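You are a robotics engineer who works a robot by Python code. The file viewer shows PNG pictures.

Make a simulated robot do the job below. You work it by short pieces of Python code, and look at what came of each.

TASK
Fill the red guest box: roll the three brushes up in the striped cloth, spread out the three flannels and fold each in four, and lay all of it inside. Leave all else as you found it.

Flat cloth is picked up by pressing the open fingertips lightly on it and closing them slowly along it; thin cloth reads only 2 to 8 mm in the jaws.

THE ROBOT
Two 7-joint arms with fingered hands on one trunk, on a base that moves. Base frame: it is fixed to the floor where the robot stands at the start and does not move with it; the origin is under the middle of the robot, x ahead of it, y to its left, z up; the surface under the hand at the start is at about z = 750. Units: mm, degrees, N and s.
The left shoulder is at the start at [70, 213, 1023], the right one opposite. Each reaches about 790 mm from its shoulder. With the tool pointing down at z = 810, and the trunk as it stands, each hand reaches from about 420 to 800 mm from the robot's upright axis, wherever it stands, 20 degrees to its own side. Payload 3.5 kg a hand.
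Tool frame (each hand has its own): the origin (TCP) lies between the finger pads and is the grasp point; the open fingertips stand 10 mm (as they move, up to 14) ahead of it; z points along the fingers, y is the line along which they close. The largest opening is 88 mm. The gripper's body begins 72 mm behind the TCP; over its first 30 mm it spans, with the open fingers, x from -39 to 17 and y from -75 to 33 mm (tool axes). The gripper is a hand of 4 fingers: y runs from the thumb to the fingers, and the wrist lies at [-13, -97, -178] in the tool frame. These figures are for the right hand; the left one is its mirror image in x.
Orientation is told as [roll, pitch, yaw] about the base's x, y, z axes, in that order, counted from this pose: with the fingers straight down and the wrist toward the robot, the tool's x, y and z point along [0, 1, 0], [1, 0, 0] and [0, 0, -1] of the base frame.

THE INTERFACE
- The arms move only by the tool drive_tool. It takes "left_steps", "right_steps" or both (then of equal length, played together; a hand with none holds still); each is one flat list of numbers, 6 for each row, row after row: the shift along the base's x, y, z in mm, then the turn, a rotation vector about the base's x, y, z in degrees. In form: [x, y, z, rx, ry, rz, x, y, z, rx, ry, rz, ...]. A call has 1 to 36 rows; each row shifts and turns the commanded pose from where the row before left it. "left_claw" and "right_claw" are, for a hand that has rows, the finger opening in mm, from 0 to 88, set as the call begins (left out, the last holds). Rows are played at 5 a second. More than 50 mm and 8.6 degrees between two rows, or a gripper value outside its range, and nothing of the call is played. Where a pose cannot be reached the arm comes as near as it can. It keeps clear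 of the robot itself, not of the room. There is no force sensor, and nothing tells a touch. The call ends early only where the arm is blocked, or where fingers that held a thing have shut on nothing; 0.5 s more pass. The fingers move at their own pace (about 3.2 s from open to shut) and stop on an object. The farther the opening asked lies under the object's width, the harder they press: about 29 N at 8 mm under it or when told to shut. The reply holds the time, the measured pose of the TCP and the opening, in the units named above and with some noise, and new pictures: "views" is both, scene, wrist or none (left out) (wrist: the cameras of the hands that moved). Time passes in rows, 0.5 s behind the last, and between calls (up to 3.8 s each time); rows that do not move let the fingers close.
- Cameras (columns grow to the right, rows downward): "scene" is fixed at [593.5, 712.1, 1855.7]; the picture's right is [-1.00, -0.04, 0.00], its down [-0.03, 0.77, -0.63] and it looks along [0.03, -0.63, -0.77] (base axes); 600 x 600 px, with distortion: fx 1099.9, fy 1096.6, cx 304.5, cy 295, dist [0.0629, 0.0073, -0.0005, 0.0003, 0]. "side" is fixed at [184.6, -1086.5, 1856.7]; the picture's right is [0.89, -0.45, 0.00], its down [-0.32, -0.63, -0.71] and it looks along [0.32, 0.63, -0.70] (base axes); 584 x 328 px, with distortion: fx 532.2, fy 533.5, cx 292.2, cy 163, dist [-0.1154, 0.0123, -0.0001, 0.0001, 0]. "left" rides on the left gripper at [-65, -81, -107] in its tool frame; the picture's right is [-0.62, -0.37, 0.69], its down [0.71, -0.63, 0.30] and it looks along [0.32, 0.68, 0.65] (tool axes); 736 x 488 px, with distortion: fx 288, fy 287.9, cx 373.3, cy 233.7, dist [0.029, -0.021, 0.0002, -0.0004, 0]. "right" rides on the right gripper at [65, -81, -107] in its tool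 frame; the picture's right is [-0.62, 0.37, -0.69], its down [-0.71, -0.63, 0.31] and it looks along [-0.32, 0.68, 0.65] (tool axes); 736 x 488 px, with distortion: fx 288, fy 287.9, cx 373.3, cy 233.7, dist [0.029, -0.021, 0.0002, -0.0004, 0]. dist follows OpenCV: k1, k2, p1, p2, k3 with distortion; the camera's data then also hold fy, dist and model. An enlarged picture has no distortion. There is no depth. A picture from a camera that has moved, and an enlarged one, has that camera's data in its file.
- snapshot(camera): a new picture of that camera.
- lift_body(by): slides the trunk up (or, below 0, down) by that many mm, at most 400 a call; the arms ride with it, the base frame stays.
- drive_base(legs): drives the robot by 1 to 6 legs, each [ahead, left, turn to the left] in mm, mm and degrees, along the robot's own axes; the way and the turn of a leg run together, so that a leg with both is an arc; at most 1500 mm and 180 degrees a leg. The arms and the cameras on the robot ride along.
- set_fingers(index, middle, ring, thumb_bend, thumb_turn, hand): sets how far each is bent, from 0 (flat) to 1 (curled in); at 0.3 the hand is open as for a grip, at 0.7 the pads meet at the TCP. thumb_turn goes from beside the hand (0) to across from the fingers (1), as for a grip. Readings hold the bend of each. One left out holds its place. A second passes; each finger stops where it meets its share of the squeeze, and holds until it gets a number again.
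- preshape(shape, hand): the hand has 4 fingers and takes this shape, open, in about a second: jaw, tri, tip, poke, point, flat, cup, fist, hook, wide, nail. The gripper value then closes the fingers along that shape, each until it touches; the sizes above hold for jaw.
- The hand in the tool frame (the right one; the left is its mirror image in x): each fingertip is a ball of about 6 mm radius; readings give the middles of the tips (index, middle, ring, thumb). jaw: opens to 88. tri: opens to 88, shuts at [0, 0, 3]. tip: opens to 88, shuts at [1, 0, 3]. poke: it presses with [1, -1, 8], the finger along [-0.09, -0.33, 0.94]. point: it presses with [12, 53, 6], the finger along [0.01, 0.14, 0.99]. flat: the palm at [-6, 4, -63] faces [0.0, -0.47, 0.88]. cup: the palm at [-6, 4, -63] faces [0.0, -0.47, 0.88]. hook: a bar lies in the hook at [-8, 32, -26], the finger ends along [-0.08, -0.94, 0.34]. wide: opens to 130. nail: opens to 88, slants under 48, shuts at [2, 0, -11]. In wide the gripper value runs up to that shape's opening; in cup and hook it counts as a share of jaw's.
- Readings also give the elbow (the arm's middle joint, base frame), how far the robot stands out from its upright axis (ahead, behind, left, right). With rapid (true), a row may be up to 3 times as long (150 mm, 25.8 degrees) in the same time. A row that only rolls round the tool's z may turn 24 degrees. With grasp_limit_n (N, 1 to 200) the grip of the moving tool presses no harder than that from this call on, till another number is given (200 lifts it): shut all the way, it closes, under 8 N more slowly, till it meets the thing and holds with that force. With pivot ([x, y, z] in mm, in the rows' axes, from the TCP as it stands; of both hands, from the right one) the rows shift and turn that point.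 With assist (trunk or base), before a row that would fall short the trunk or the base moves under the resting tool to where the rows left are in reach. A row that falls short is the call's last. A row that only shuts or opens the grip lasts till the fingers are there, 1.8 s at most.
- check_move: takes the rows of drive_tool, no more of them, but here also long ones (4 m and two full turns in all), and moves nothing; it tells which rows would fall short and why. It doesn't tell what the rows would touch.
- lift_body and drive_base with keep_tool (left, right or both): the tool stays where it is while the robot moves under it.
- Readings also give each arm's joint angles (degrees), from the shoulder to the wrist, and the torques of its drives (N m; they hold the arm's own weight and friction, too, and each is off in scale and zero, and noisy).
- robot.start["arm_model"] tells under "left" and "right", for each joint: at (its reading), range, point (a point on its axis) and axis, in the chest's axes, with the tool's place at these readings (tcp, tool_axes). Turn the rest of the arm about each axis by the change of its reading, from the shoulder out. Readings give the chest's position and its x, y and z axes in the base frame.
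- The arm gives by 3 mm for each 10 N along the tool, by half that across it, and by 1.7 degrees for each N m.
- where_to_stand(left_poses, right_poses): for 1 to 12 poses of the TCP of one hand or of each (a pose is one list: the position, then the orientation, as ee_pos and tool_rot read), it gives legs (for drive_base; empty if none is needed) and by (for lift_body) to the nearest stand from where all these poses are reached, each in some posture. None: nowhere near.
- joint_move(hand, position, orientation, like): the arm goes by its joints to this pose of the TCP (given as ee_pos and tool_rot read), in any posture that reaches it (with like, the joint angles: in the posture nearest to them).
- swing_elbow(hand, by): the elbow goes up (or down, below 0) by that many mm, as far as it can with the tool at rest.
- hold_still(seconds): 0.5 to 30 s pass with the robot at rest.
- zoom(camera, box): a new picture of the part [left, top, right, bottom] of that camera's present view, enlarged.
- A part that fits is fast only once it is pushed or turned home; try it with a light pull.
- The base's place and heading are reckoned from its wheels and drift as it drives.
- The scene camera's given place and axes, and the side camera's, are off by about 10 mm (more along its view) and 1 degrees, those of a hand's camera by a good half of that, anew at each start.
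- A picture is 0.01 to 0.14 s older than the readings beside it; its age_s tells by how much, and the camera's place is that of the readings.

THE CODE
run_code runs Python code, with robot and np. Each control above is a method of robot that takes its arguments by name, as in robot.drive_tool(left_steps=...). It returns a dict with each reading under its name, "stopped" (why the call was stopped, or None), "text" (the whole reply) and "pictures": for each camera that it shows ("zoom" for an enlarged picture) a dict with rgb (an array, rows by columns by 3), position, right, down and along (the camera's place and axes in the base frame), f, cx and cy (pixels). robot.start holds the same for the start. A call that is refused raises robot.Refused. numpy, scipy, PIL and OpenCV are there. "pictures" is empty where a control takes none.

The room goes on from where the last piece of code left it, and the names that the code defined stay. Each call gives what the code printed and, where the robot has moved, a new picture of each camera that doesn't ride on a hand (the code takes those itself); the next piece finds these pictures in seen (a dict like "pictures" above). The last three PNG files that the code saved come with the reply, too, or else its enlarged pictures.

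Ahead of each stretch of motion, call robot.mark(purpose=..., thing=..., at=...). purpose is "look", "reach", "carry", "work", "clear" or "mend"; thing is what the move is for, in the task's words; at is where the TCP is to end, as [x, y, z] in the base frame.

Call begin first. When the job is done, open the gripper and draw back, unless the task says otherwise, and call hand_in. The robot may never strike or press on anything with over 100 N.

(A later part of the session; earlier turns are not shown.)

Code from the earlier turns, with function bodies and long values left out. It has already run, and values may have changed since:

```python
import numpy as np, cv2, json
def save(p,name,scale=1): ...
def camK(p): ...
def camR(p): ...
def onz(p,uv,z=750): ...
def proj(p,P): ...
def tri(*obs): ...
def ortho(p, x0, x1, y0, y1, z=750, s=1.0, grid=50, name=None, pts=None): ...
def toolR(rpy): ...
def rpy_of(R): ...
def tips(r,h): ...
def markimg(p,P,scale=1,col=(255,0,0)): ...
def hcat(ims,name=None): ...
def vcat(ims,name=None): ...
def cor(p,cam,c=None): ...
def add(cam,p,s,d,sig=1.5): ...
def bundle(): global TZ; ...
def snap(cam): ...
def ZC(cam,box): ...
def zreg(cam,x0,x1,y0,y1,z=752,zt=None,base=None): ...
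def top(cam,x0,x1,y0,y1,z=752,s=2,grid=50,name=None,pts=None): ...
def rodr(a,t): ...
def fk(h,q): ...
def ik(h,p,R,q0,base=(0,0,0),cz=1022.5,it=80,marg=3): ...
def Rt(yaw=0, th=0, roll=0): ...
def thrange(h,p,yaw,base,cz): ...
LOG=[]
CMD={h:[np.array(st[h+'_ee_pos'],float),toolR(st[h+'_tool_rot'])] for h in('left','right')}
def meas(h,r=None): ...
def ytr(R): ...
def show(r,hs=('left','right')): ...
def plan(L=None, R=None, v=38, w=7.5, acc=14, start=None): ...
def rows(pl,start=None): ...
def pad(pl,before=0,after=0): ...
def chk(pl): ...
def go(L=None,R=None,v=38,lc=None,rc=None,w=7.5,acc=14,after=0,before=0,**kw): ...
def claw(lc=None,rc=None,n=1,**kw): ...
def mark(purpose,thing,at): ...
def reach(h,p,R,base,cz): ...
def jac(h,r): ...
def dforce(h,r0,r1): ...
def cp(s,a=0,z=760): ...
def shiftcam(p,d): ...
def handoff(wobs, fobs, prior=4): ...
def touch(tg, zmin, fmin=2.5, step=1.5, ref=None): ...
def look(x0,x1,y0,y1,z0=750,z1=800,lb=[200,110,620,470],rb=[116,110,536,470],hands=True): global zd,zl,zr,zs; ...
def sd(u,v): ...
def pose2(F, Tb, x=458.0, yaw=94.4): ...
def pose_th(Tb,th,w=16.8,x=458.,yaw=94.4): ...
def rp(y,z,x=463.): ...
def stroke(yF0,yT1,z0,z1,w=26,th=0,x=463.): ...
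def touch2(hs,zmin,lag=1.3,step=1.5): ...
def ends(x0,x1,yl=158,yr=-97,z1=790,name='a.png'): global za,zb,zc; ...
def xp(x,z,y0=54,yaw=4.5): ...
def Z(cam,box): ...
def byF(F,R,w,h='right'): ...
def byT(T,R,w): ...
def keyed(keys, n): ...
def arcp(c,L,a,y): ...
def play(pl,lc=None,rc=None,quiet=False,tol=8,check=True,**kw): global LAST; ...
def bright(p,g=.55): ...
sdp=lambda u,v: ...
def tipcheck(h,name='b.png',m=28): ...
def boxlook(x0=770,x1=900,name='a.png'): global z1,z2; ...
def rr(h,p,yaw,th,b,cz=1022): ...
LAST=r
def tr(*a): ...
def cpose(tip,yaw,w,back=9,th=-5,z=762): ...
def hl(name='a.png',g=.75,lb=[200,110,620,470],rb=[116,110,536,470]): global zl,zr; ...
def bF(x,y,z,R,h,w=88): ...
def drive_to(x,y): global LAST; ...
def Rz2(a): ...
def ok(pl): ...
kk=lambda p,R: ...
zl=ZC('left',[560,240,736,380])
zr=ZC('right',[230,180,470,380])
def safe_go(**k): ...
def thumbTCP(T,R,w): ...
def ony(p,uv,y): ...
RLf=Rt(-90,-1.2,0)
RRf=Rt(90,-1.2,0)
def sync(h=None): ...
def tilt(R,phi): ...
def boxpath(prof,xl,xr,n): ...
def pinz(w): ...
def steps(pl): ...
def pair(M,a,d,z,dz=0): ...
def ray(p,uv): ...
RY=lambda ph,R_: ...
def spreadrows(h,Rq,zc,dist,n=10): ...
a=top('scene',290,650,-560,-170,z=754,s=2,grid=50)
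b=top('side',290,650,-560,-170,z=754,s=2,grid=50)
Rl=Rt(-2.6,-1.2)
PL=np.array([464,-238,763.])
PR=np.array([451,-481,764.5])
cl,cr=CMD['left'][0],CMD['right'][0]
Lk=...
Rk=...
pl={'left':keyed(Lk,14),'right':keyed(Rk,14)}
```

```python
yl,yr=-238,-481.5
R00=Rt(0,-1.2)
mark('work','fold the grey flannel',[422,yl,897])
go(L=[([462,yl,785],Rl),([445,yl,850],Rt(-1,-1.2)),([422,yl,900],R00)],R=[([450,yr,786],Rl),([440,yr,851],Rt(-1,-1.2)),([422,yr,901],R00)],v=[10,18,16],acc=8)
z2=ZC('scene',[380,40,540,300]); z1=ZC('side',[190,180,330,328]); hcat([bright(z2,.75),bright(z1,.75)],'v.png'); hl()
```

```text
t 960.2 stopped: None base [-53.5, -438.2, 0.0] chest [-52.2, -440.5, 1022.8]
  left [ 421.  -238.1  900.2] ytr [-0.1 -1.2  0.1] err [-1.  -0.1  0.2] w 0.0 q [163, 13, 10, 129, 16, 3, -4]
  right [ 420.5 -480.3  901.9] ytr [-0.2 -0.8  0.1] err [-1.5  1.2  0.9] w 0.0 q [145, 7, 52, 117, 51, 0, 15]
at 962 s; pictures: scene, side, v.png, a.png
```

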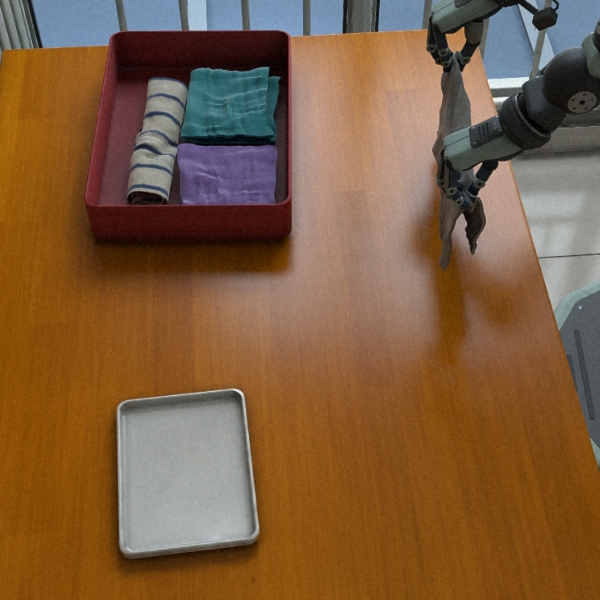

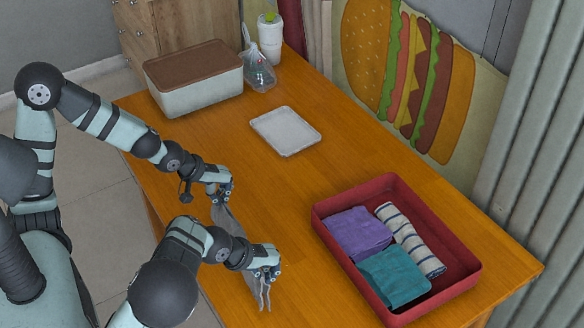

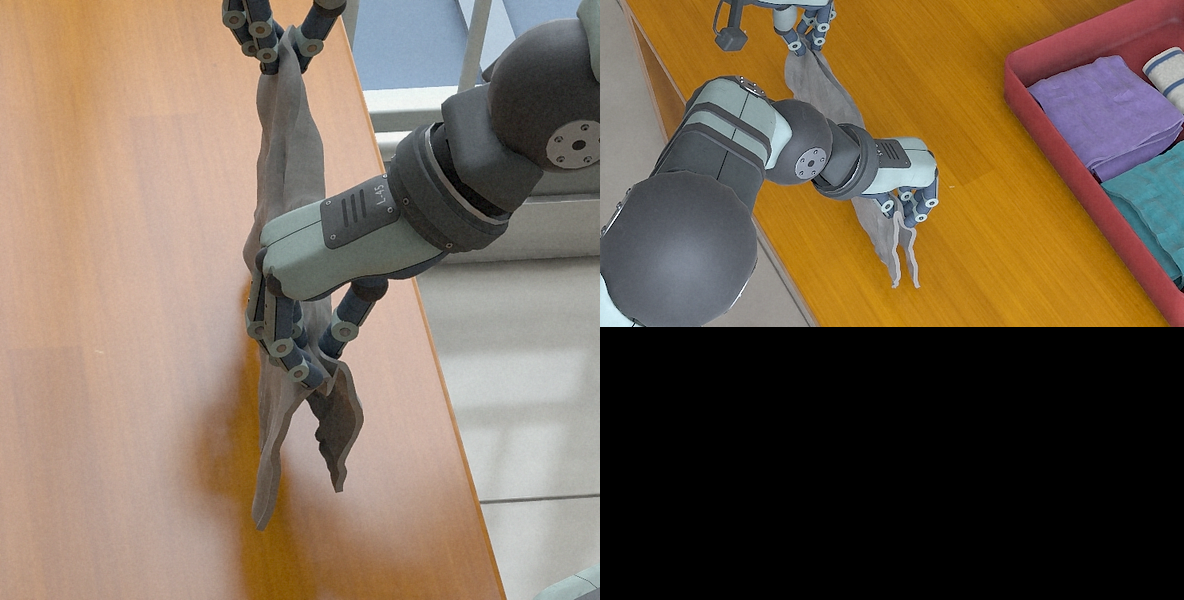

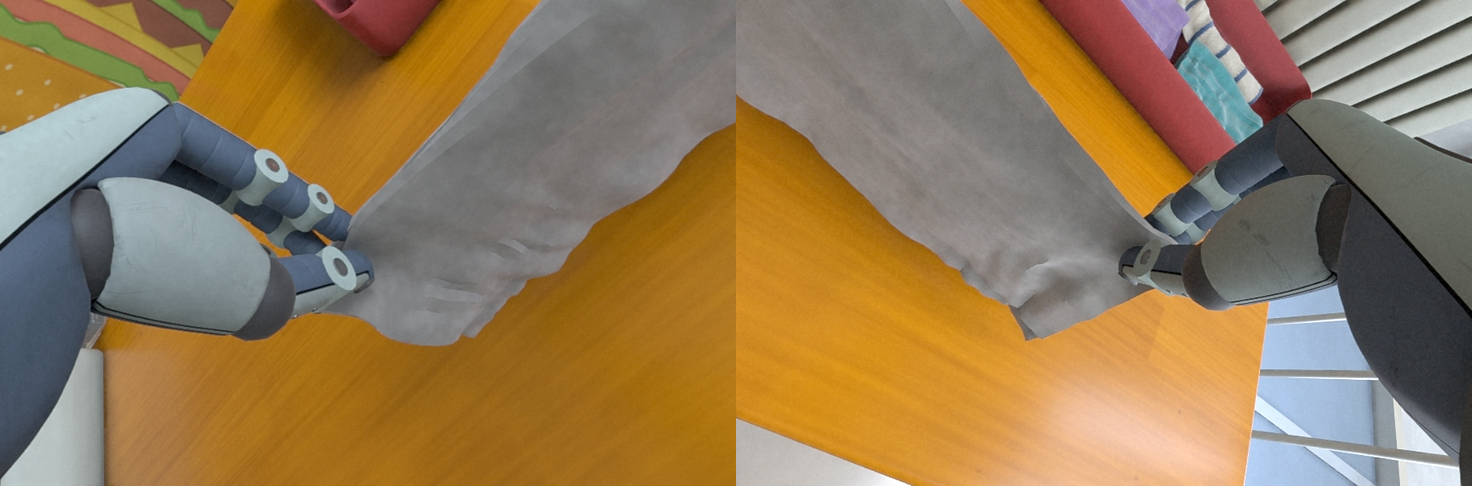

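```python
prof=[(442,879,1),(480,843,4),(535,792,8),(558,772,10)]
mark('work','fold the grey flannel',[558,yl,772])
go(L=[([x,yl,z-0.5],Rt(0,t)) for x,z,t in prof],R=[([x,yr,z+.5],Rt(0,t)) for x,z,t in prof],v=[14,18,18,10],acc=7)
a=top('scene',380,620,-540,-180,z=758,s=2,grid=50); b=top('side',380,620,-540,-180,z=758,s=2,grid=50); hcat([a,b],'v.png'); hl()
```

```text
t 965.7 stopped: None base [-53.5, -438.2, 0.0] chest [-51.1, -440.5, 1022.6]
  left [ 557.4 -238.4  772.7] ytr [ 0.1  9.9 -0. ] err [-0.6 -0.4  1.2] w 0.0 q [125, 7, 10, 84, 11, -13, -8]
  right [ 556.5 -480.4  773.2] ytr [ 0.   9.9 -0.2] err [-1.5  1.1  0.7] w 0.0 q [115, -4, 38, 70, 39, -13, -9]
at 966 s; pictures: scene, side, v.png, a.png
```

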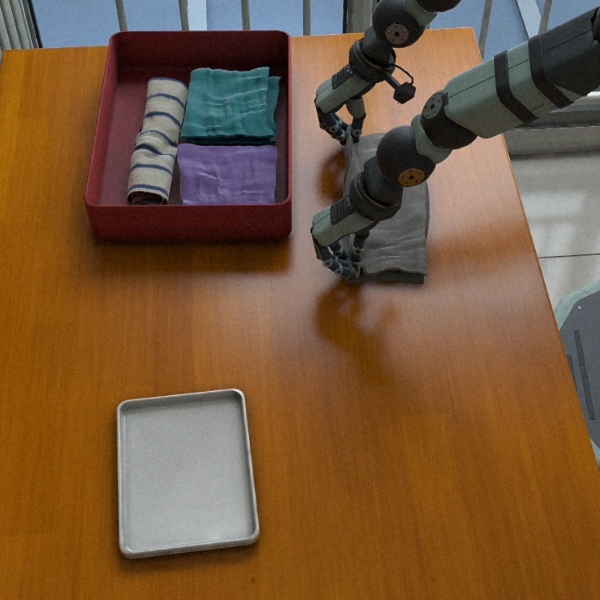

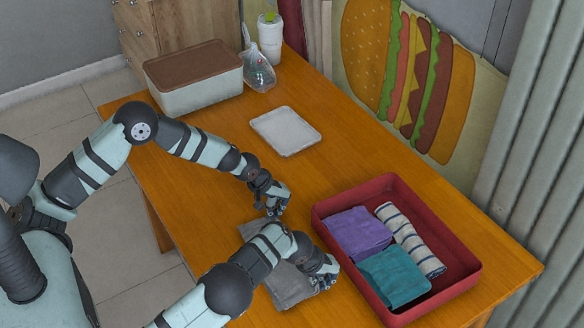

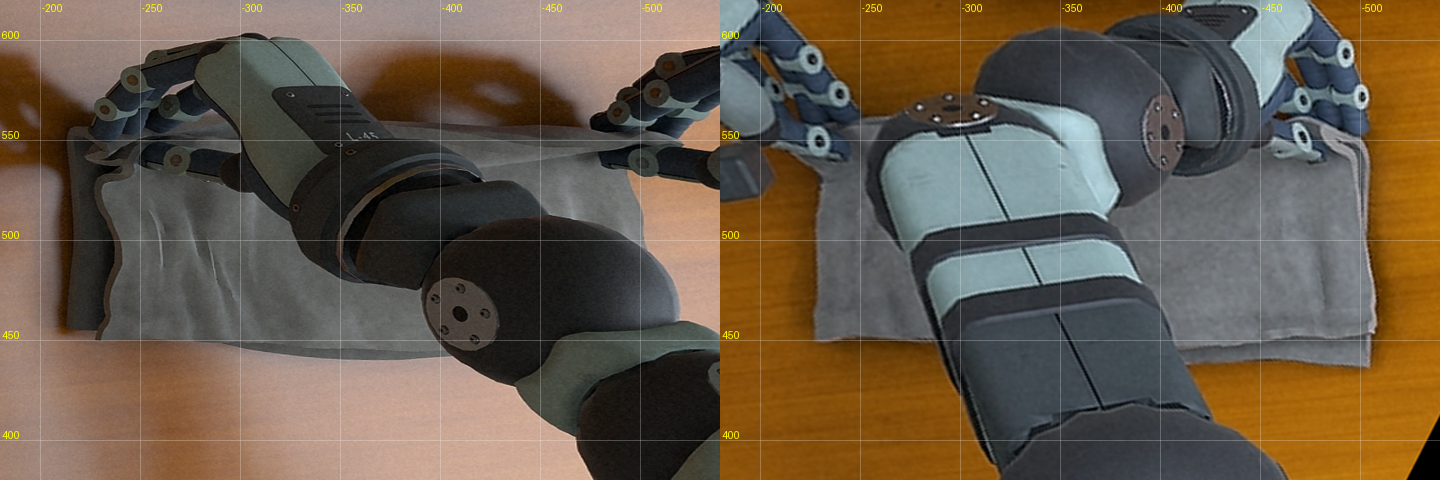

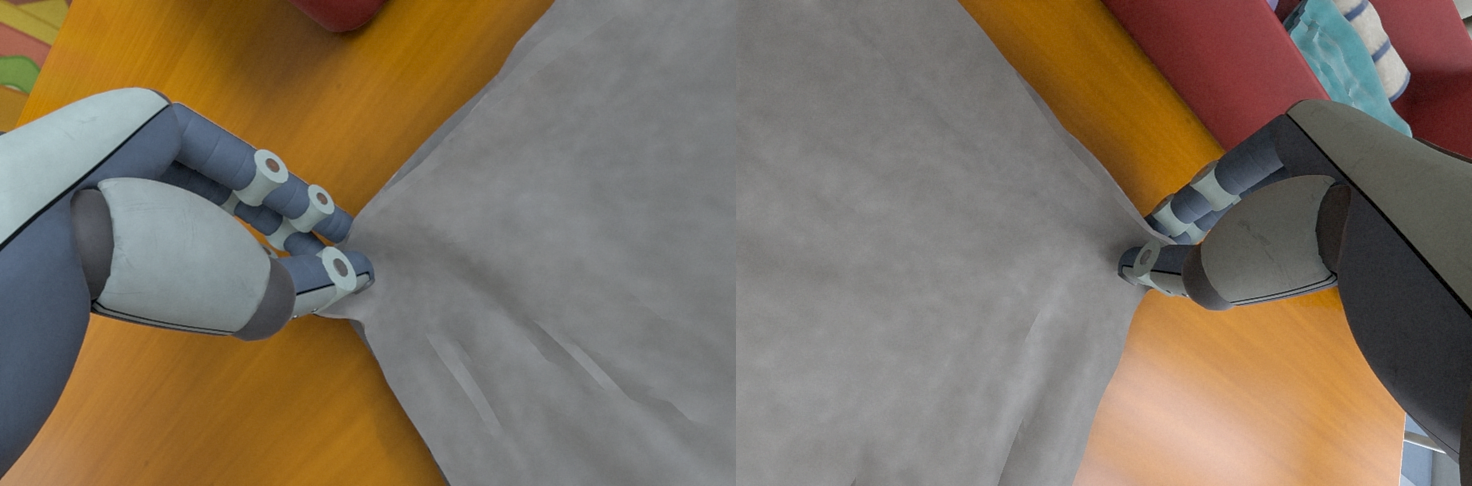

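```python
pl={h:keyed([(0,CMD[h][0],CMD[h][1]),(2,CMD[h][0]+[1,0,1],Rt(0,9.5)),(4,CMD[h][0]+[2,0,9],Rt(0,7)),(7,CMD[h][0]+[2,0,32],Rt(0,2))],7) for h in('left','right')}
mark('clear','grey flannel',list(np.round(pl['left'][-1][0])))
play(pl,lc=42,rc=42,grasp_limit_n=200)
a=top('scene',380,620,-540,-180,z=758,s=2,grid=50); b=top('side',380,620,-540,-180,z=758,s=2,grid=50); hcat([a,b],'v.png'); hl()
```

```text
t 967.6 stopped: None base [-53.5, -438.2, 0.0] chest [-50.8, -440.5, 1022.5]
  left [ 559.1 -238.4  803.3] ytr [0.  2.2 0.2] err [-0.9 -0.4 -0.2] w 41.8 q [131, 8, 10, 92, 11, -4, -8]
  right [ 558.8 -480.5  805.3] ytr [ 0.1  2.3 -0.2] err [-1.2  1.   0.8] w 41.5 q [121, -2, 39, 79, 39, -4, -6]
at 968 s; pictures: scene, side, v.png, a.png
```

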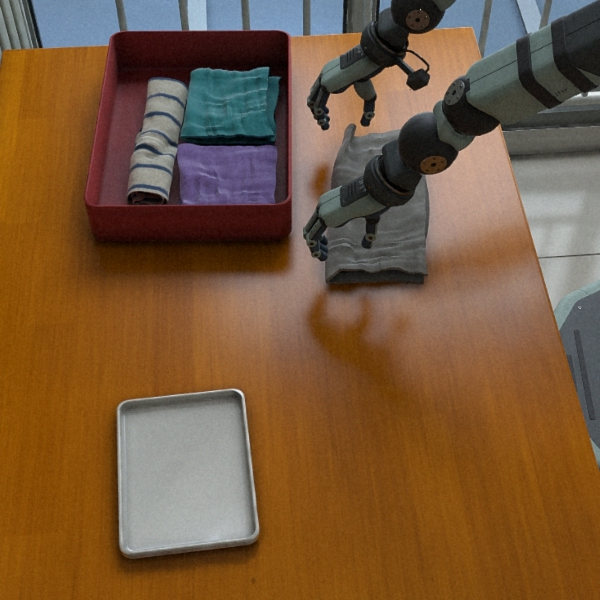

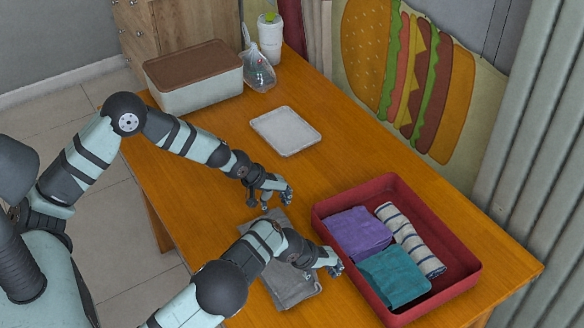

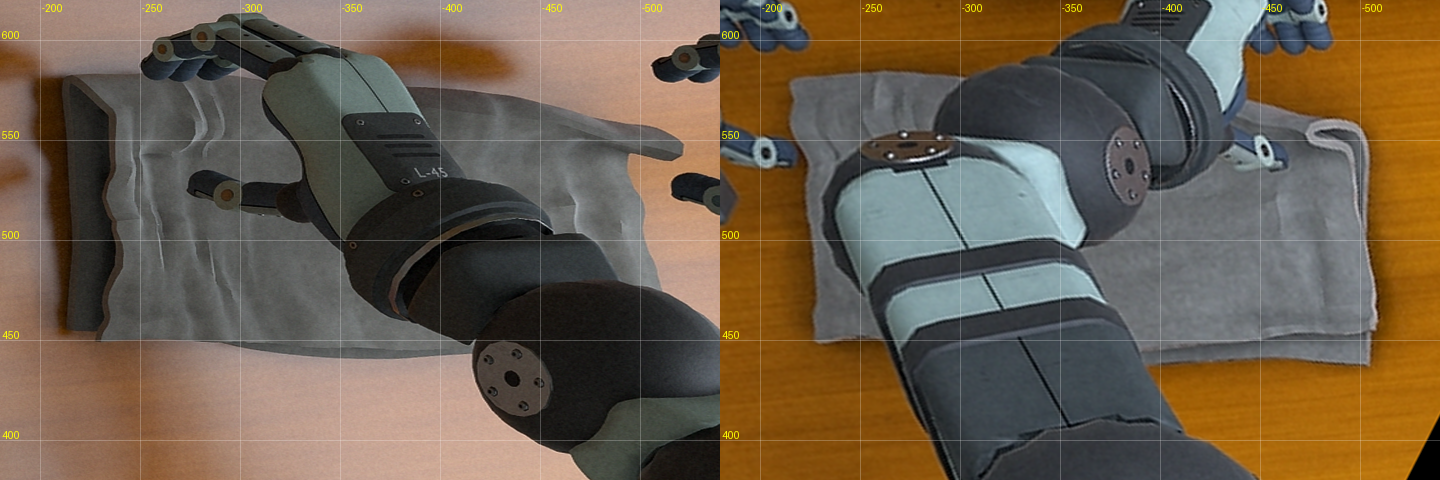

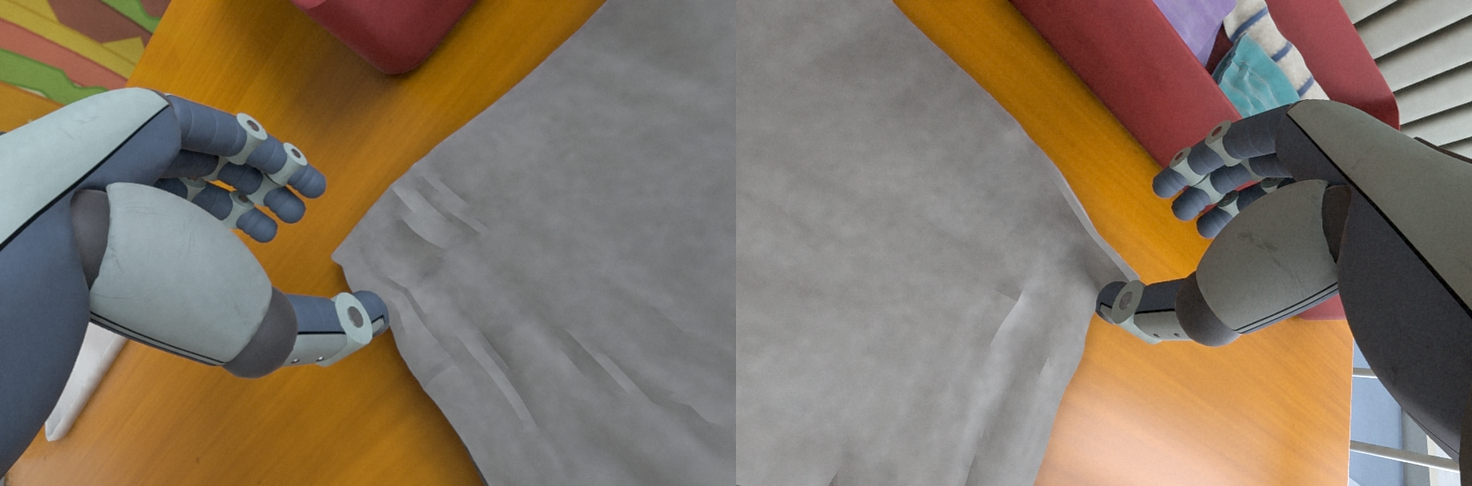

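```python
z1=ZC('side',[285,265,345,315]); z2=ZC('scene',[325,105,385,165]); hcat([bright(z1,.7),bright(z2,.7)],'v.png')
print(np.round(tips(LAST,'right')))
```

```text
[[ 585. -475.  801.]
 [ 586. -489.  802.]
 [ 586. -504.  805.]
 [ 530. -480.  803.]]
at 968 s; pictures: v.png
```

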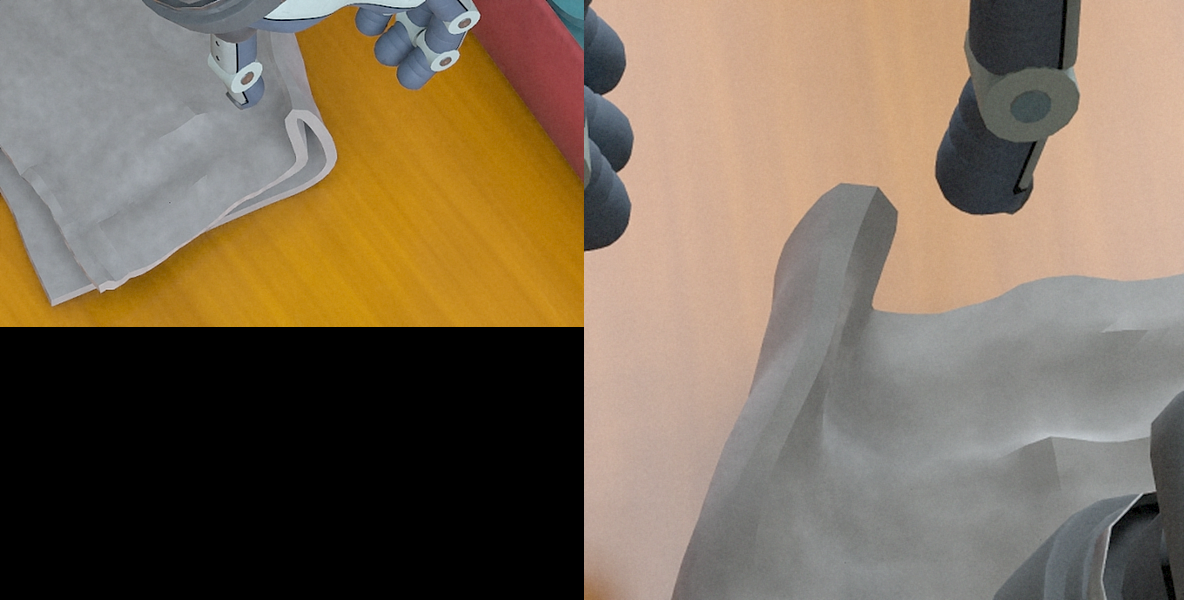

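```python
print('crest',tr((z1,(302,111)),(z2,(862-584,185))), 'foot',onz(z1,(333,160),752), 'inner',tr((z1,(293,163)),(z2,(875-584,308))))
w0=41.5
T0=tips(LAST,'right')[3]
Tk=[(0,T0,Rt(0,2)),(3,[522,-483,787],Rt(20,-4)),(5,[526,-485,776],Rt(35,-9)),(8,[552,-486,772],Rt(58,-11)),(11,[580,-486,770],Rt(80,-10)),(13,[586,-484,782],Rt(88,-7))]
Rk=[(0,CMD['right'][0],CMD['right'][1])]+[(k,thumbTCP(T,R_,w0),R_) for k,T,R_ in Tk[1:]]
Lk=[(0,CMD['left'][0],CMD['left'][1]),(4,np.array([535,-245,812]),Rt(-24,0)),(9,np.array([490,-280,815]),Rt(-63,-1)),(13,np.array([472,-310,812]),Rt(-86,-1.2))]
pl={'left':keyed(Lk,13),'right':keyed(Rk,13)}; steps(pl); print(robot.check_move(**rows(pl))['text'][:300])
ft=np.array(LAST['right_fingertips'])
for p,R_ in pl['right']: print(np.round(p),np.round(p+ft@R_.T).astype(int).tolist())
print(np.round(RLf,3),np.round(RRf,3))
```

```text
crest (array([ 546.2, -490.7,  785.4]), [0.7, 0.7]) foot [ 558.1217333  -496.13682214  752.        ] inner (array([ 542.5, -493.9,  758.4]), [0.3, 0.3])
left max step 12.9 max turn 8.3
right max step 8.2 max turn 7.9
every row is in reach
left fingertips at the last pose, as now bent (base frame): [[468.0, -338.0, 810.0], [482.0, -337.0, 810.0], [497.0, -336.0, 814.0], [470.0, -283.0, 809.0]]
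right fingertips at the last pose, as now bent (base frame): [[582.0, -430.0, 789.0], [596.0, -430.0, 789.0], [610.0, -43
[ 553. -479.  800.] [[579, -471, 797], [582, -484, 798], [583, -499, 801], [525, -482, 797]]
[ 549. -476.  796.] [[574, -465, 794], [578, -479, 794], [580, -493, 798], [521, -482, 792]]
[ 547. -474.  792.] [[570, -460, 791], [576, -473, 791], [580, -487, 795], [520, -483, 786]]
[ 547. -472.  787.] [[569, -455, 787], [576, -467, 788], [582, -481, 791], [522, -484, 780]]
[ 547. -470.  783.] [[566, -451, 785], [575, -461, 785], [583, -474, 788], [525, -486, 775]]
[ 551. -468.  782.] [[567, -446, 784], [577, -456, 784], [586, -467, 787], [531, -486, 774]]
[ 558. -466.  781.] [[571, -442, 783], [583, -450, 784], [593, -461, 787], [541, -487, 772]]
[ 566. -464.  780.] [[576, -439, 782], [588, -445, 783], [600, -454, 786], [551, -487, 771]]
[ 573. -463.  779.] [[579, -436, 781], [592, -441, 782], [605, -448, 785], [561, -488, 770]]
[ 580. -462.  778.] [[583, -435, 780], [596, -438, 781], [610, -443, 784], [572, -488, 770]]
[ 584. -461.  778.] [[584, -433, 779], [598, -435, 780], [612, -439, 783], [579, -487, 769]]
[ 586. -459.  781.] [[584, -432, 782], [598, -433, 783], [612, -435, 786], [583, -487, 773]]
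[ 587. -458.  788.] [[583, -431, 789], [597, -430, 789], [611, -432, 793], [586, -485, 781]]
[[ 1.     0.     0.   ]
 [ 0.    -1.    -0.021]
 [ 0.     0.021 -1.   ]] [[-1.     0.     0.   ]
 [ 0.     1.     0.021]
 [ 0.     0.021 -1.   ]]
at 968 s; pictures: scene, side
```

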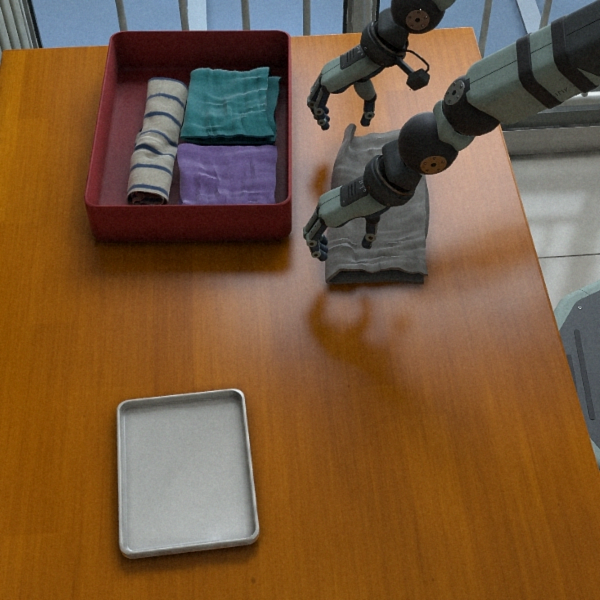

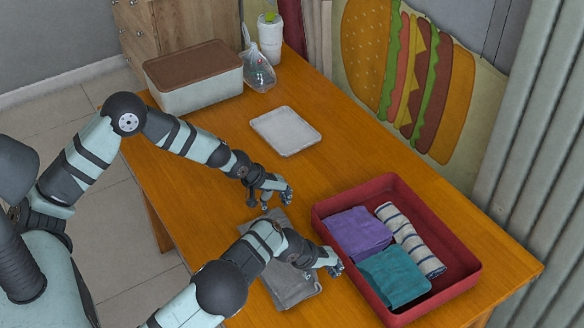

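```python
Tk=[(0,T0,Rt(0,2)),(3,[523,-480,788],Rt(20,-4)),(5,[527,-479,778],Rt(35,-9)),(8,[552,-479,774],Rt(58,-11)),(11,[578,-479,771],Rt(80,-10)),(13,[583,-476,784],Rt(88,-7))]
Rk=[(0,CMD['right'][0],CMD['right'][1])]+[(k,thumbTCP(T,R_,w0),R_) for k,T,R_ in Tk[1:]]
pl={'left':keyed(Lk,13),'right':keyed(Rk,13)}
mark('work','smooth the fold of the grey flannel',list(np.round(pl['right'][-1][0])))
play(pl,lc=70)
a=top('scene',380,620,-540,-180,z=758,s=2,grid=50); b=top('side',380,620,-540,-180,z=758,s=2,grid=50); hcat([a,b],'v.png'); hl()
```

```text
t 970.7 stopped: None base [-53.5, -438.2, 0.0] chest [-50.7, -440.6, 1022.5]
  left [ 471.5 -310.5  813.1] ytr [-86.1  -1.2   0.3] err [-0.5 -0.5  1.1] w 71.3 q [128, 14, 5, 88, -33, -37, -73]
  right [ 584.3 -449.4  790.1] ytr [87.8 -7.1  0.1] err [ 0.4  0.5 -0.3] w 41.5 q [92, 0, 36, 24, -19, -65, -70]
at 971 s; pictures: scene, side, v.png, a.png
```

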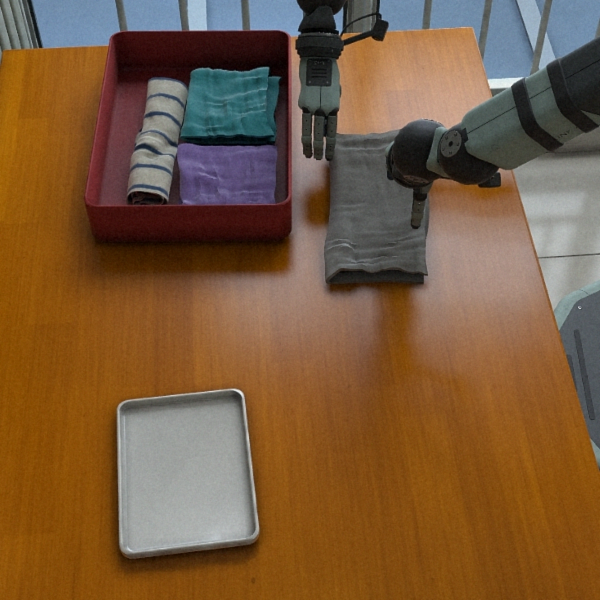

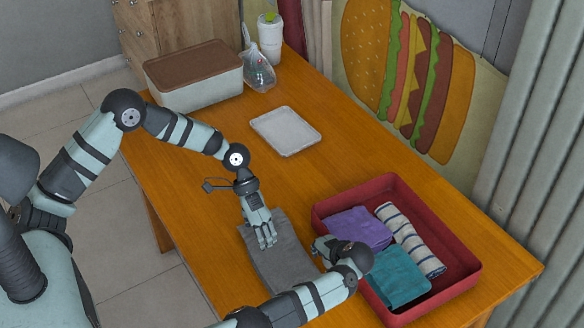

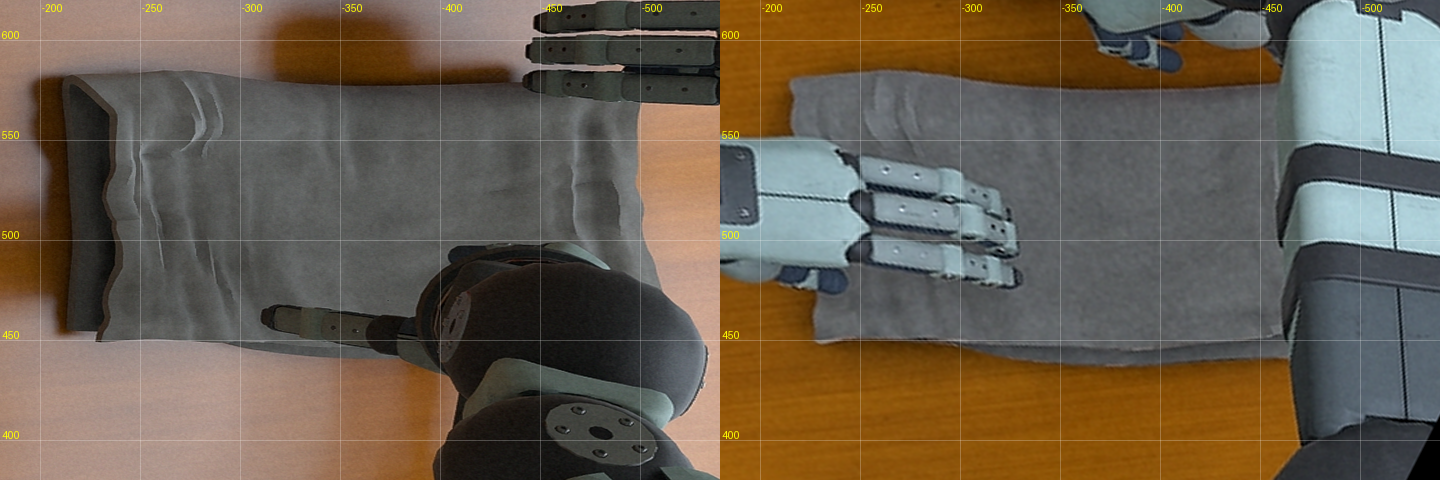

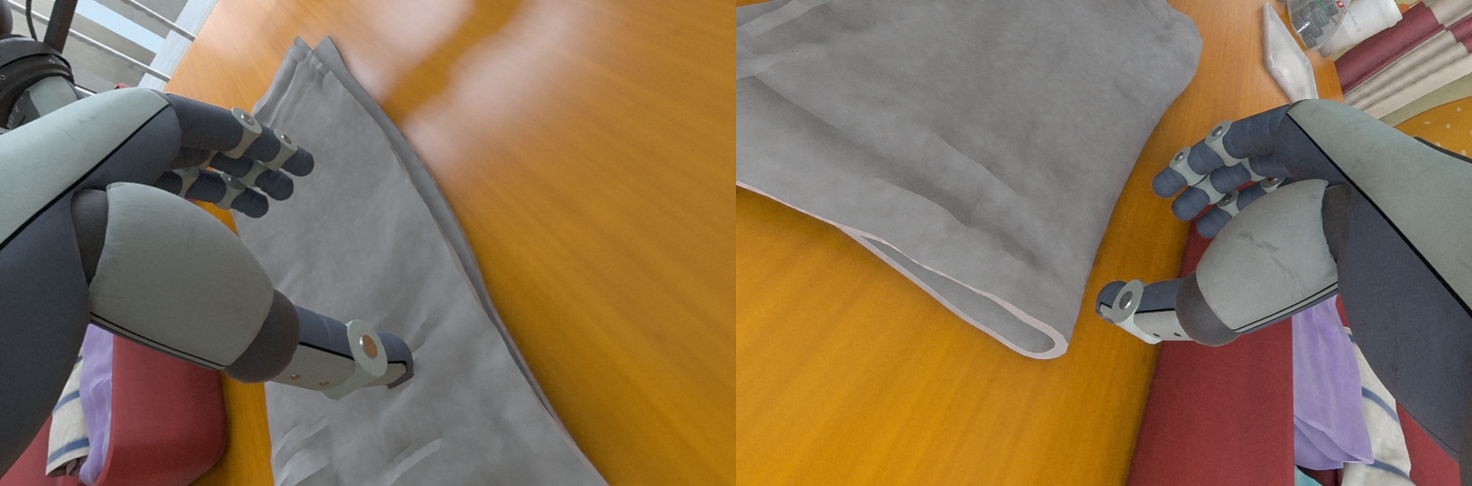

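```python
PL=np.array([468,-354,768.]); PR=np.array([544,-349,769.])
cl,cr=CMD['left'][0],CMD['right'][0]
Lk=[(0,cl,CMD['left'][1]),(4,np.array([469,-335,806]),RLf),(8,PL+[0,1,17],RLf),(10,PL+[0,0,5],RLf),(12,PL,RLf)]
Rk=[(0,cr,CMD['right'][1]),(4,np.array([562,-402,802]),Rt(90,-3)),(8,PR+[1,-3,17],RRf),(10,PR+[0,0,5],RRf),(12,PR,RRf)]
pl={'left':keyed(Lk,12),'right':keyed(Rk,12)}; steps(pl)
mark('reach','grey flannel, second fold',list(PL))
play(pl,rc=70,grasp_limit_n=200)
touch2(['left','right'],761,lag=1.6)
hl(); print(np.round(tips(LAST,'left'),1),np.round(tips(LAST,'right'),1))
for l in LOG:
    if 770<l['time']<790 : print(l['time'],l['left_ee_pos'],l['left_width'],l['right_ee_pos'],l['right_width'])
```

```text
left max step 7.7 max turn 1.5
right max step 17.0 max turn 1.4
t 974.1 stopped: None base [-53.5, -438.2, 0.0] chest [-50.8, -440.3, 1022.5]
  left [ 467.7 -353.9  769. ] ytr [-90.   -1.3   0.1] err [-0.3  0.1  1. ] w 71.3 q [121, 9, 8, 85, -33, -34, -74]
  right [ 543.1 -348.2  769.4] ytr [90.2 -1.2  0.2] err [-0.9  0.8  0.4] w 71.9 q [95, -12, 29, 30, -16, -55, -64]
{'left': (768.0, 1.0), 'right': (769.0, 0.4)}
{'left': (766.5, 0.9), 'right': (767.5, 0.8)}
{'left': (765.0, 0.7), 'right': (766.0, 1.7)}
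{'left': (763.5, 1.5), 'right': (766.0, 1.6)}
{'left': (762.0, 1.9), 'right': (764.5, 1.9)}
[[ 462.3 -395.6  760.8]
 [ 476.  -395.5  761.7]
 [ 490.1 -394.5  764.6]
 [ 467.1 -312.3  760. ]] [[ 537.  -308.6  763.1]
 [ 551.6 -307.6  764.3]
 [ 565.  -305.8  766.7]
 [ 542.7 -389.8  763.2]]
771.0 [468.8, -322.6, 765.9] 69.0 [542.9, -323.1, 766.7] 71.6
772.2 [469.0, -323.1, 764.3] 69.6 [542.5, -323.4, 765.9] 70.5
772.9 [469.0, -323.4, 763.2] 69.9 [542.9, -323.0, 765.2] 69.9
773.6 [468.9, -323.0, 762.8] 69.9 [542.7, -323.0, 765.2] 69.9
779.7 [469.6, -324.7, 764.1] 0.0 [541.5, -322.7, 765.6] 0.6
788.7 [469.2, -324.1, 951.2] 0.0 [543.4, -322.4, 952.2] 0.0
at 977 s; pictures: scene, side, a.png
```

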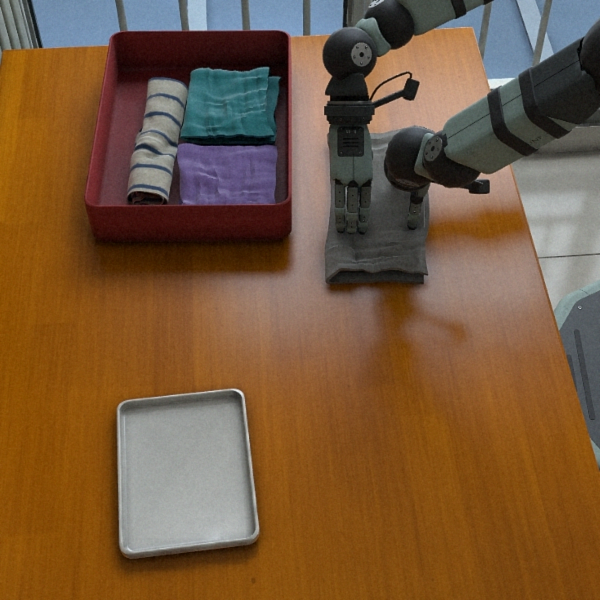

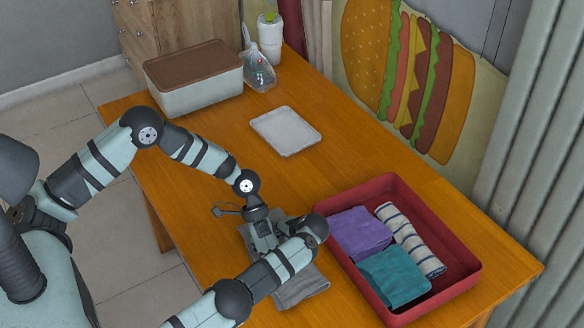

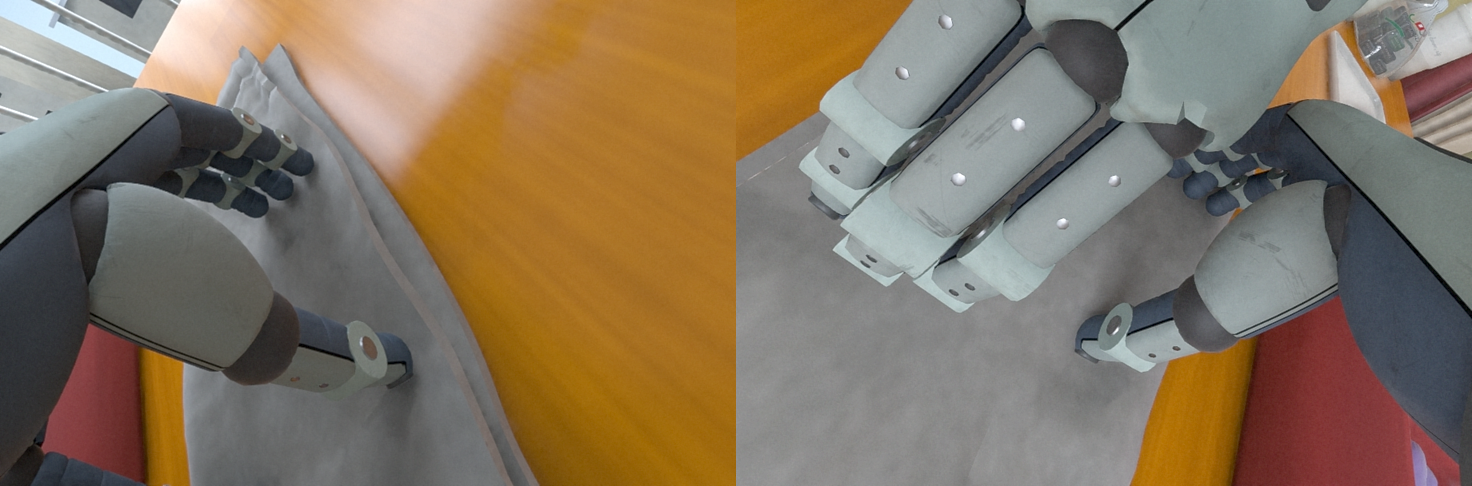

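```python
pl={h:[(CMD[h][0]-[0,0,1.0],CMD[h][1])]*14 for h in('left','right')}
mark('work','fold the grey flannel again',list(np.round(pl['left'][-1][0])))
play(pl,lc=0,rc=0,grasp_limit_n=12)
hl(); print(LAST['left_fingertips'],LAST['right_fingertips'])
a=top('scene',380,620,-540,-180,z=758,s=2,grid=50); b=top('side',380,620,-540,-180,z=758,s=2,grid=50); hcat([a,b],'v.png')
```

```text
t 979.9 stopped: None base [-53.5, -438.2, 0.0] chest [-52.0, -440.5, 1022.6]
  left [ 467.2 -355.5  764.4] ytr [-90.2  -1.4   0.3] err [-0.8 -1.5  3.4] w 3.8 q [120, 9, 8, 84, -33, -33, -75]
  right [ 542.5 -347.4  766.7] ytr [90.3 -1.3  0.1] err [-1.5  1.6  3.2] w 3.2 q [94, -12, 29, 30, -16, -55, -64]
[[-4.8, 3.1, 2.6], [10.7, 2.9, 3.3], [24.3, 0.0, 1.8], [0.7, -21.8, 4.0]] [[5.4, 3.2, 3.8], [-10.2, 2.9, 4.0], [-24.3, -0.4, 0.4], [-0.1, -20.8, 2.7]]
at 980 s; pictures: scene, side, a.png, v.png
```

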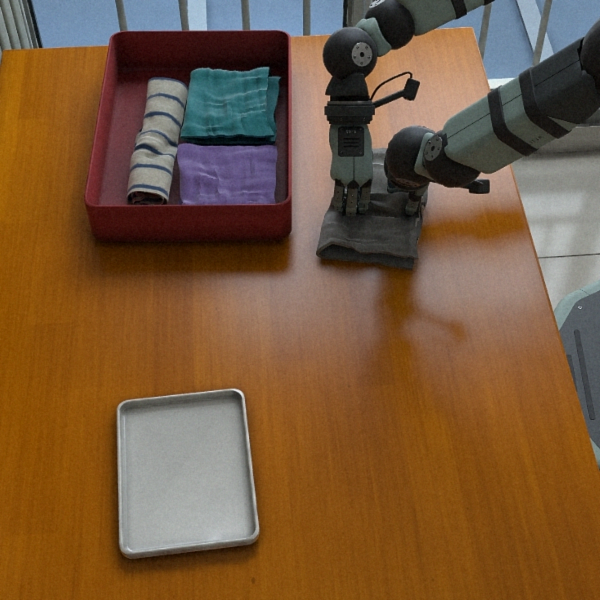

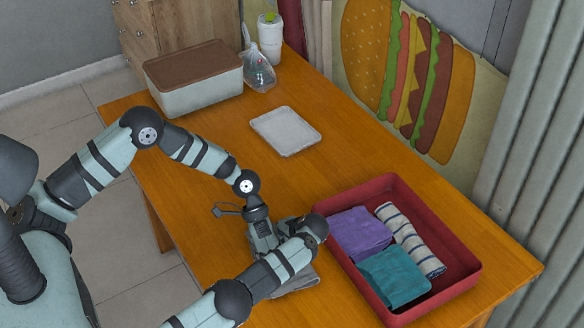

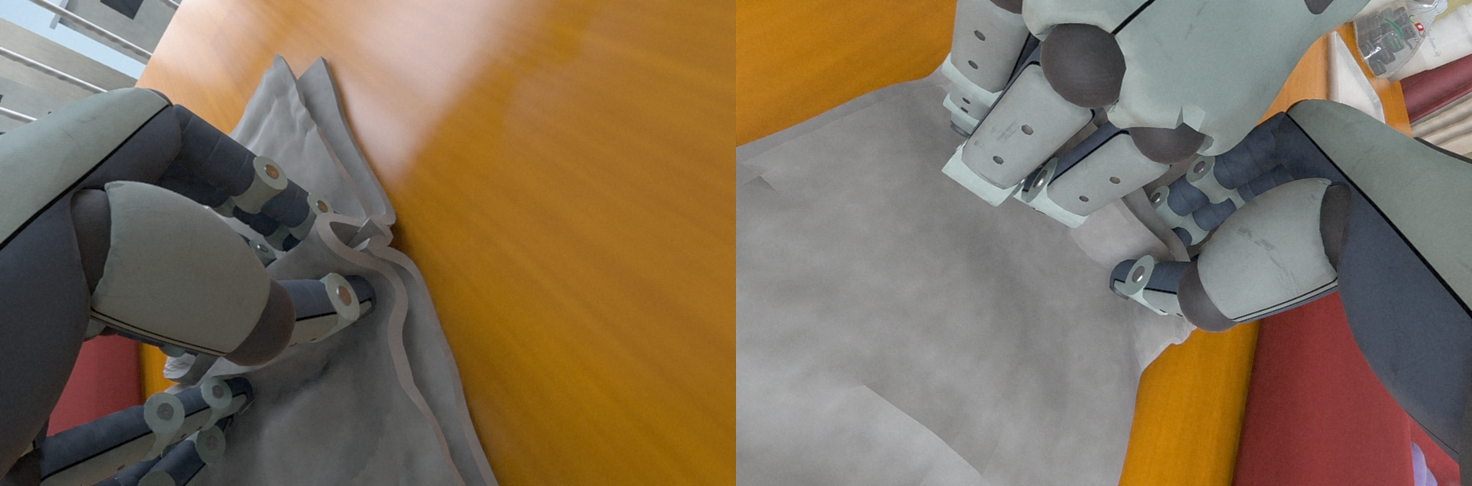

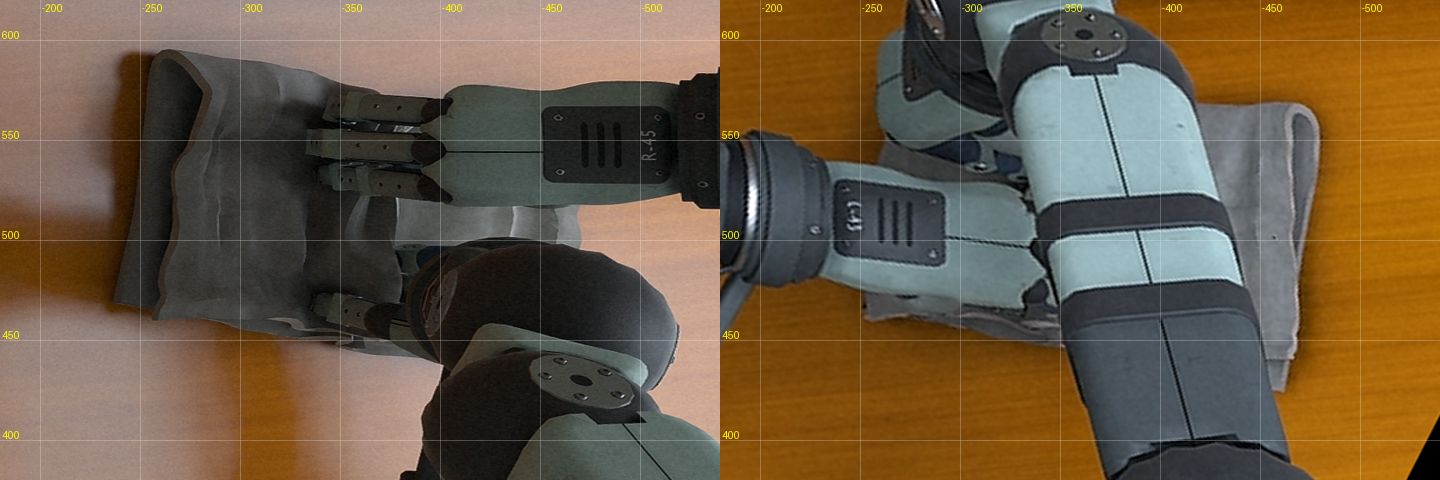

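```python
mark('carry','grey flannel',[468,-360,952])
go(L=[([468,-357,785],RLf),([468,-359.5,860],RLf),([468,-359.5,952],RLf)],R=[([544,-346,787],RRf),([544,-343.5,862],RRf),([544,-343.5,954],RRf)],v=[8,18,22],acc=8)
print(LAST['left_fingertips'],LAST['right_fingertips'])
z2=ZC('scene',[310,60,460,230]); z1=ZC('side',[220,170,350,310]); hcat([bright(z2,.7),bright(z1,.75)],'v.png'); hl()
```

```text
t 983.6 stopped: None base [-53.5, -438.2, 0.0] chest [-50.9, -440.5, 1022.4]
  left [ 467.7 -359.9  953.6] ytr [-90.1  -1.5   0.1] err [-0.3 -0.4  1.6] w 0.0 q [140, 13, 14, 82, -34, -53, -59]
  right [ 542.9 -342.4  955.8] ytr [90.1 -1.3  0.2] err [-1.1  1.1  1.8] w 0.9 q [110, -13, 39, 22, -12, -75, -56]
[[-1.7, 1.4, 3.6], [9.7, 2.0, 4.3], [21.8, -0.4, 0.9], [2.1, -18.3, 3.7]] [[1.5, 1.7, 2.4], [-9.4, 1.7, 2.8], [-24.0, 0.0, 0.8], [-1.3, -17.7, 2.3]]
at 985 s; pictures: scene, side, v.png, a.png
```

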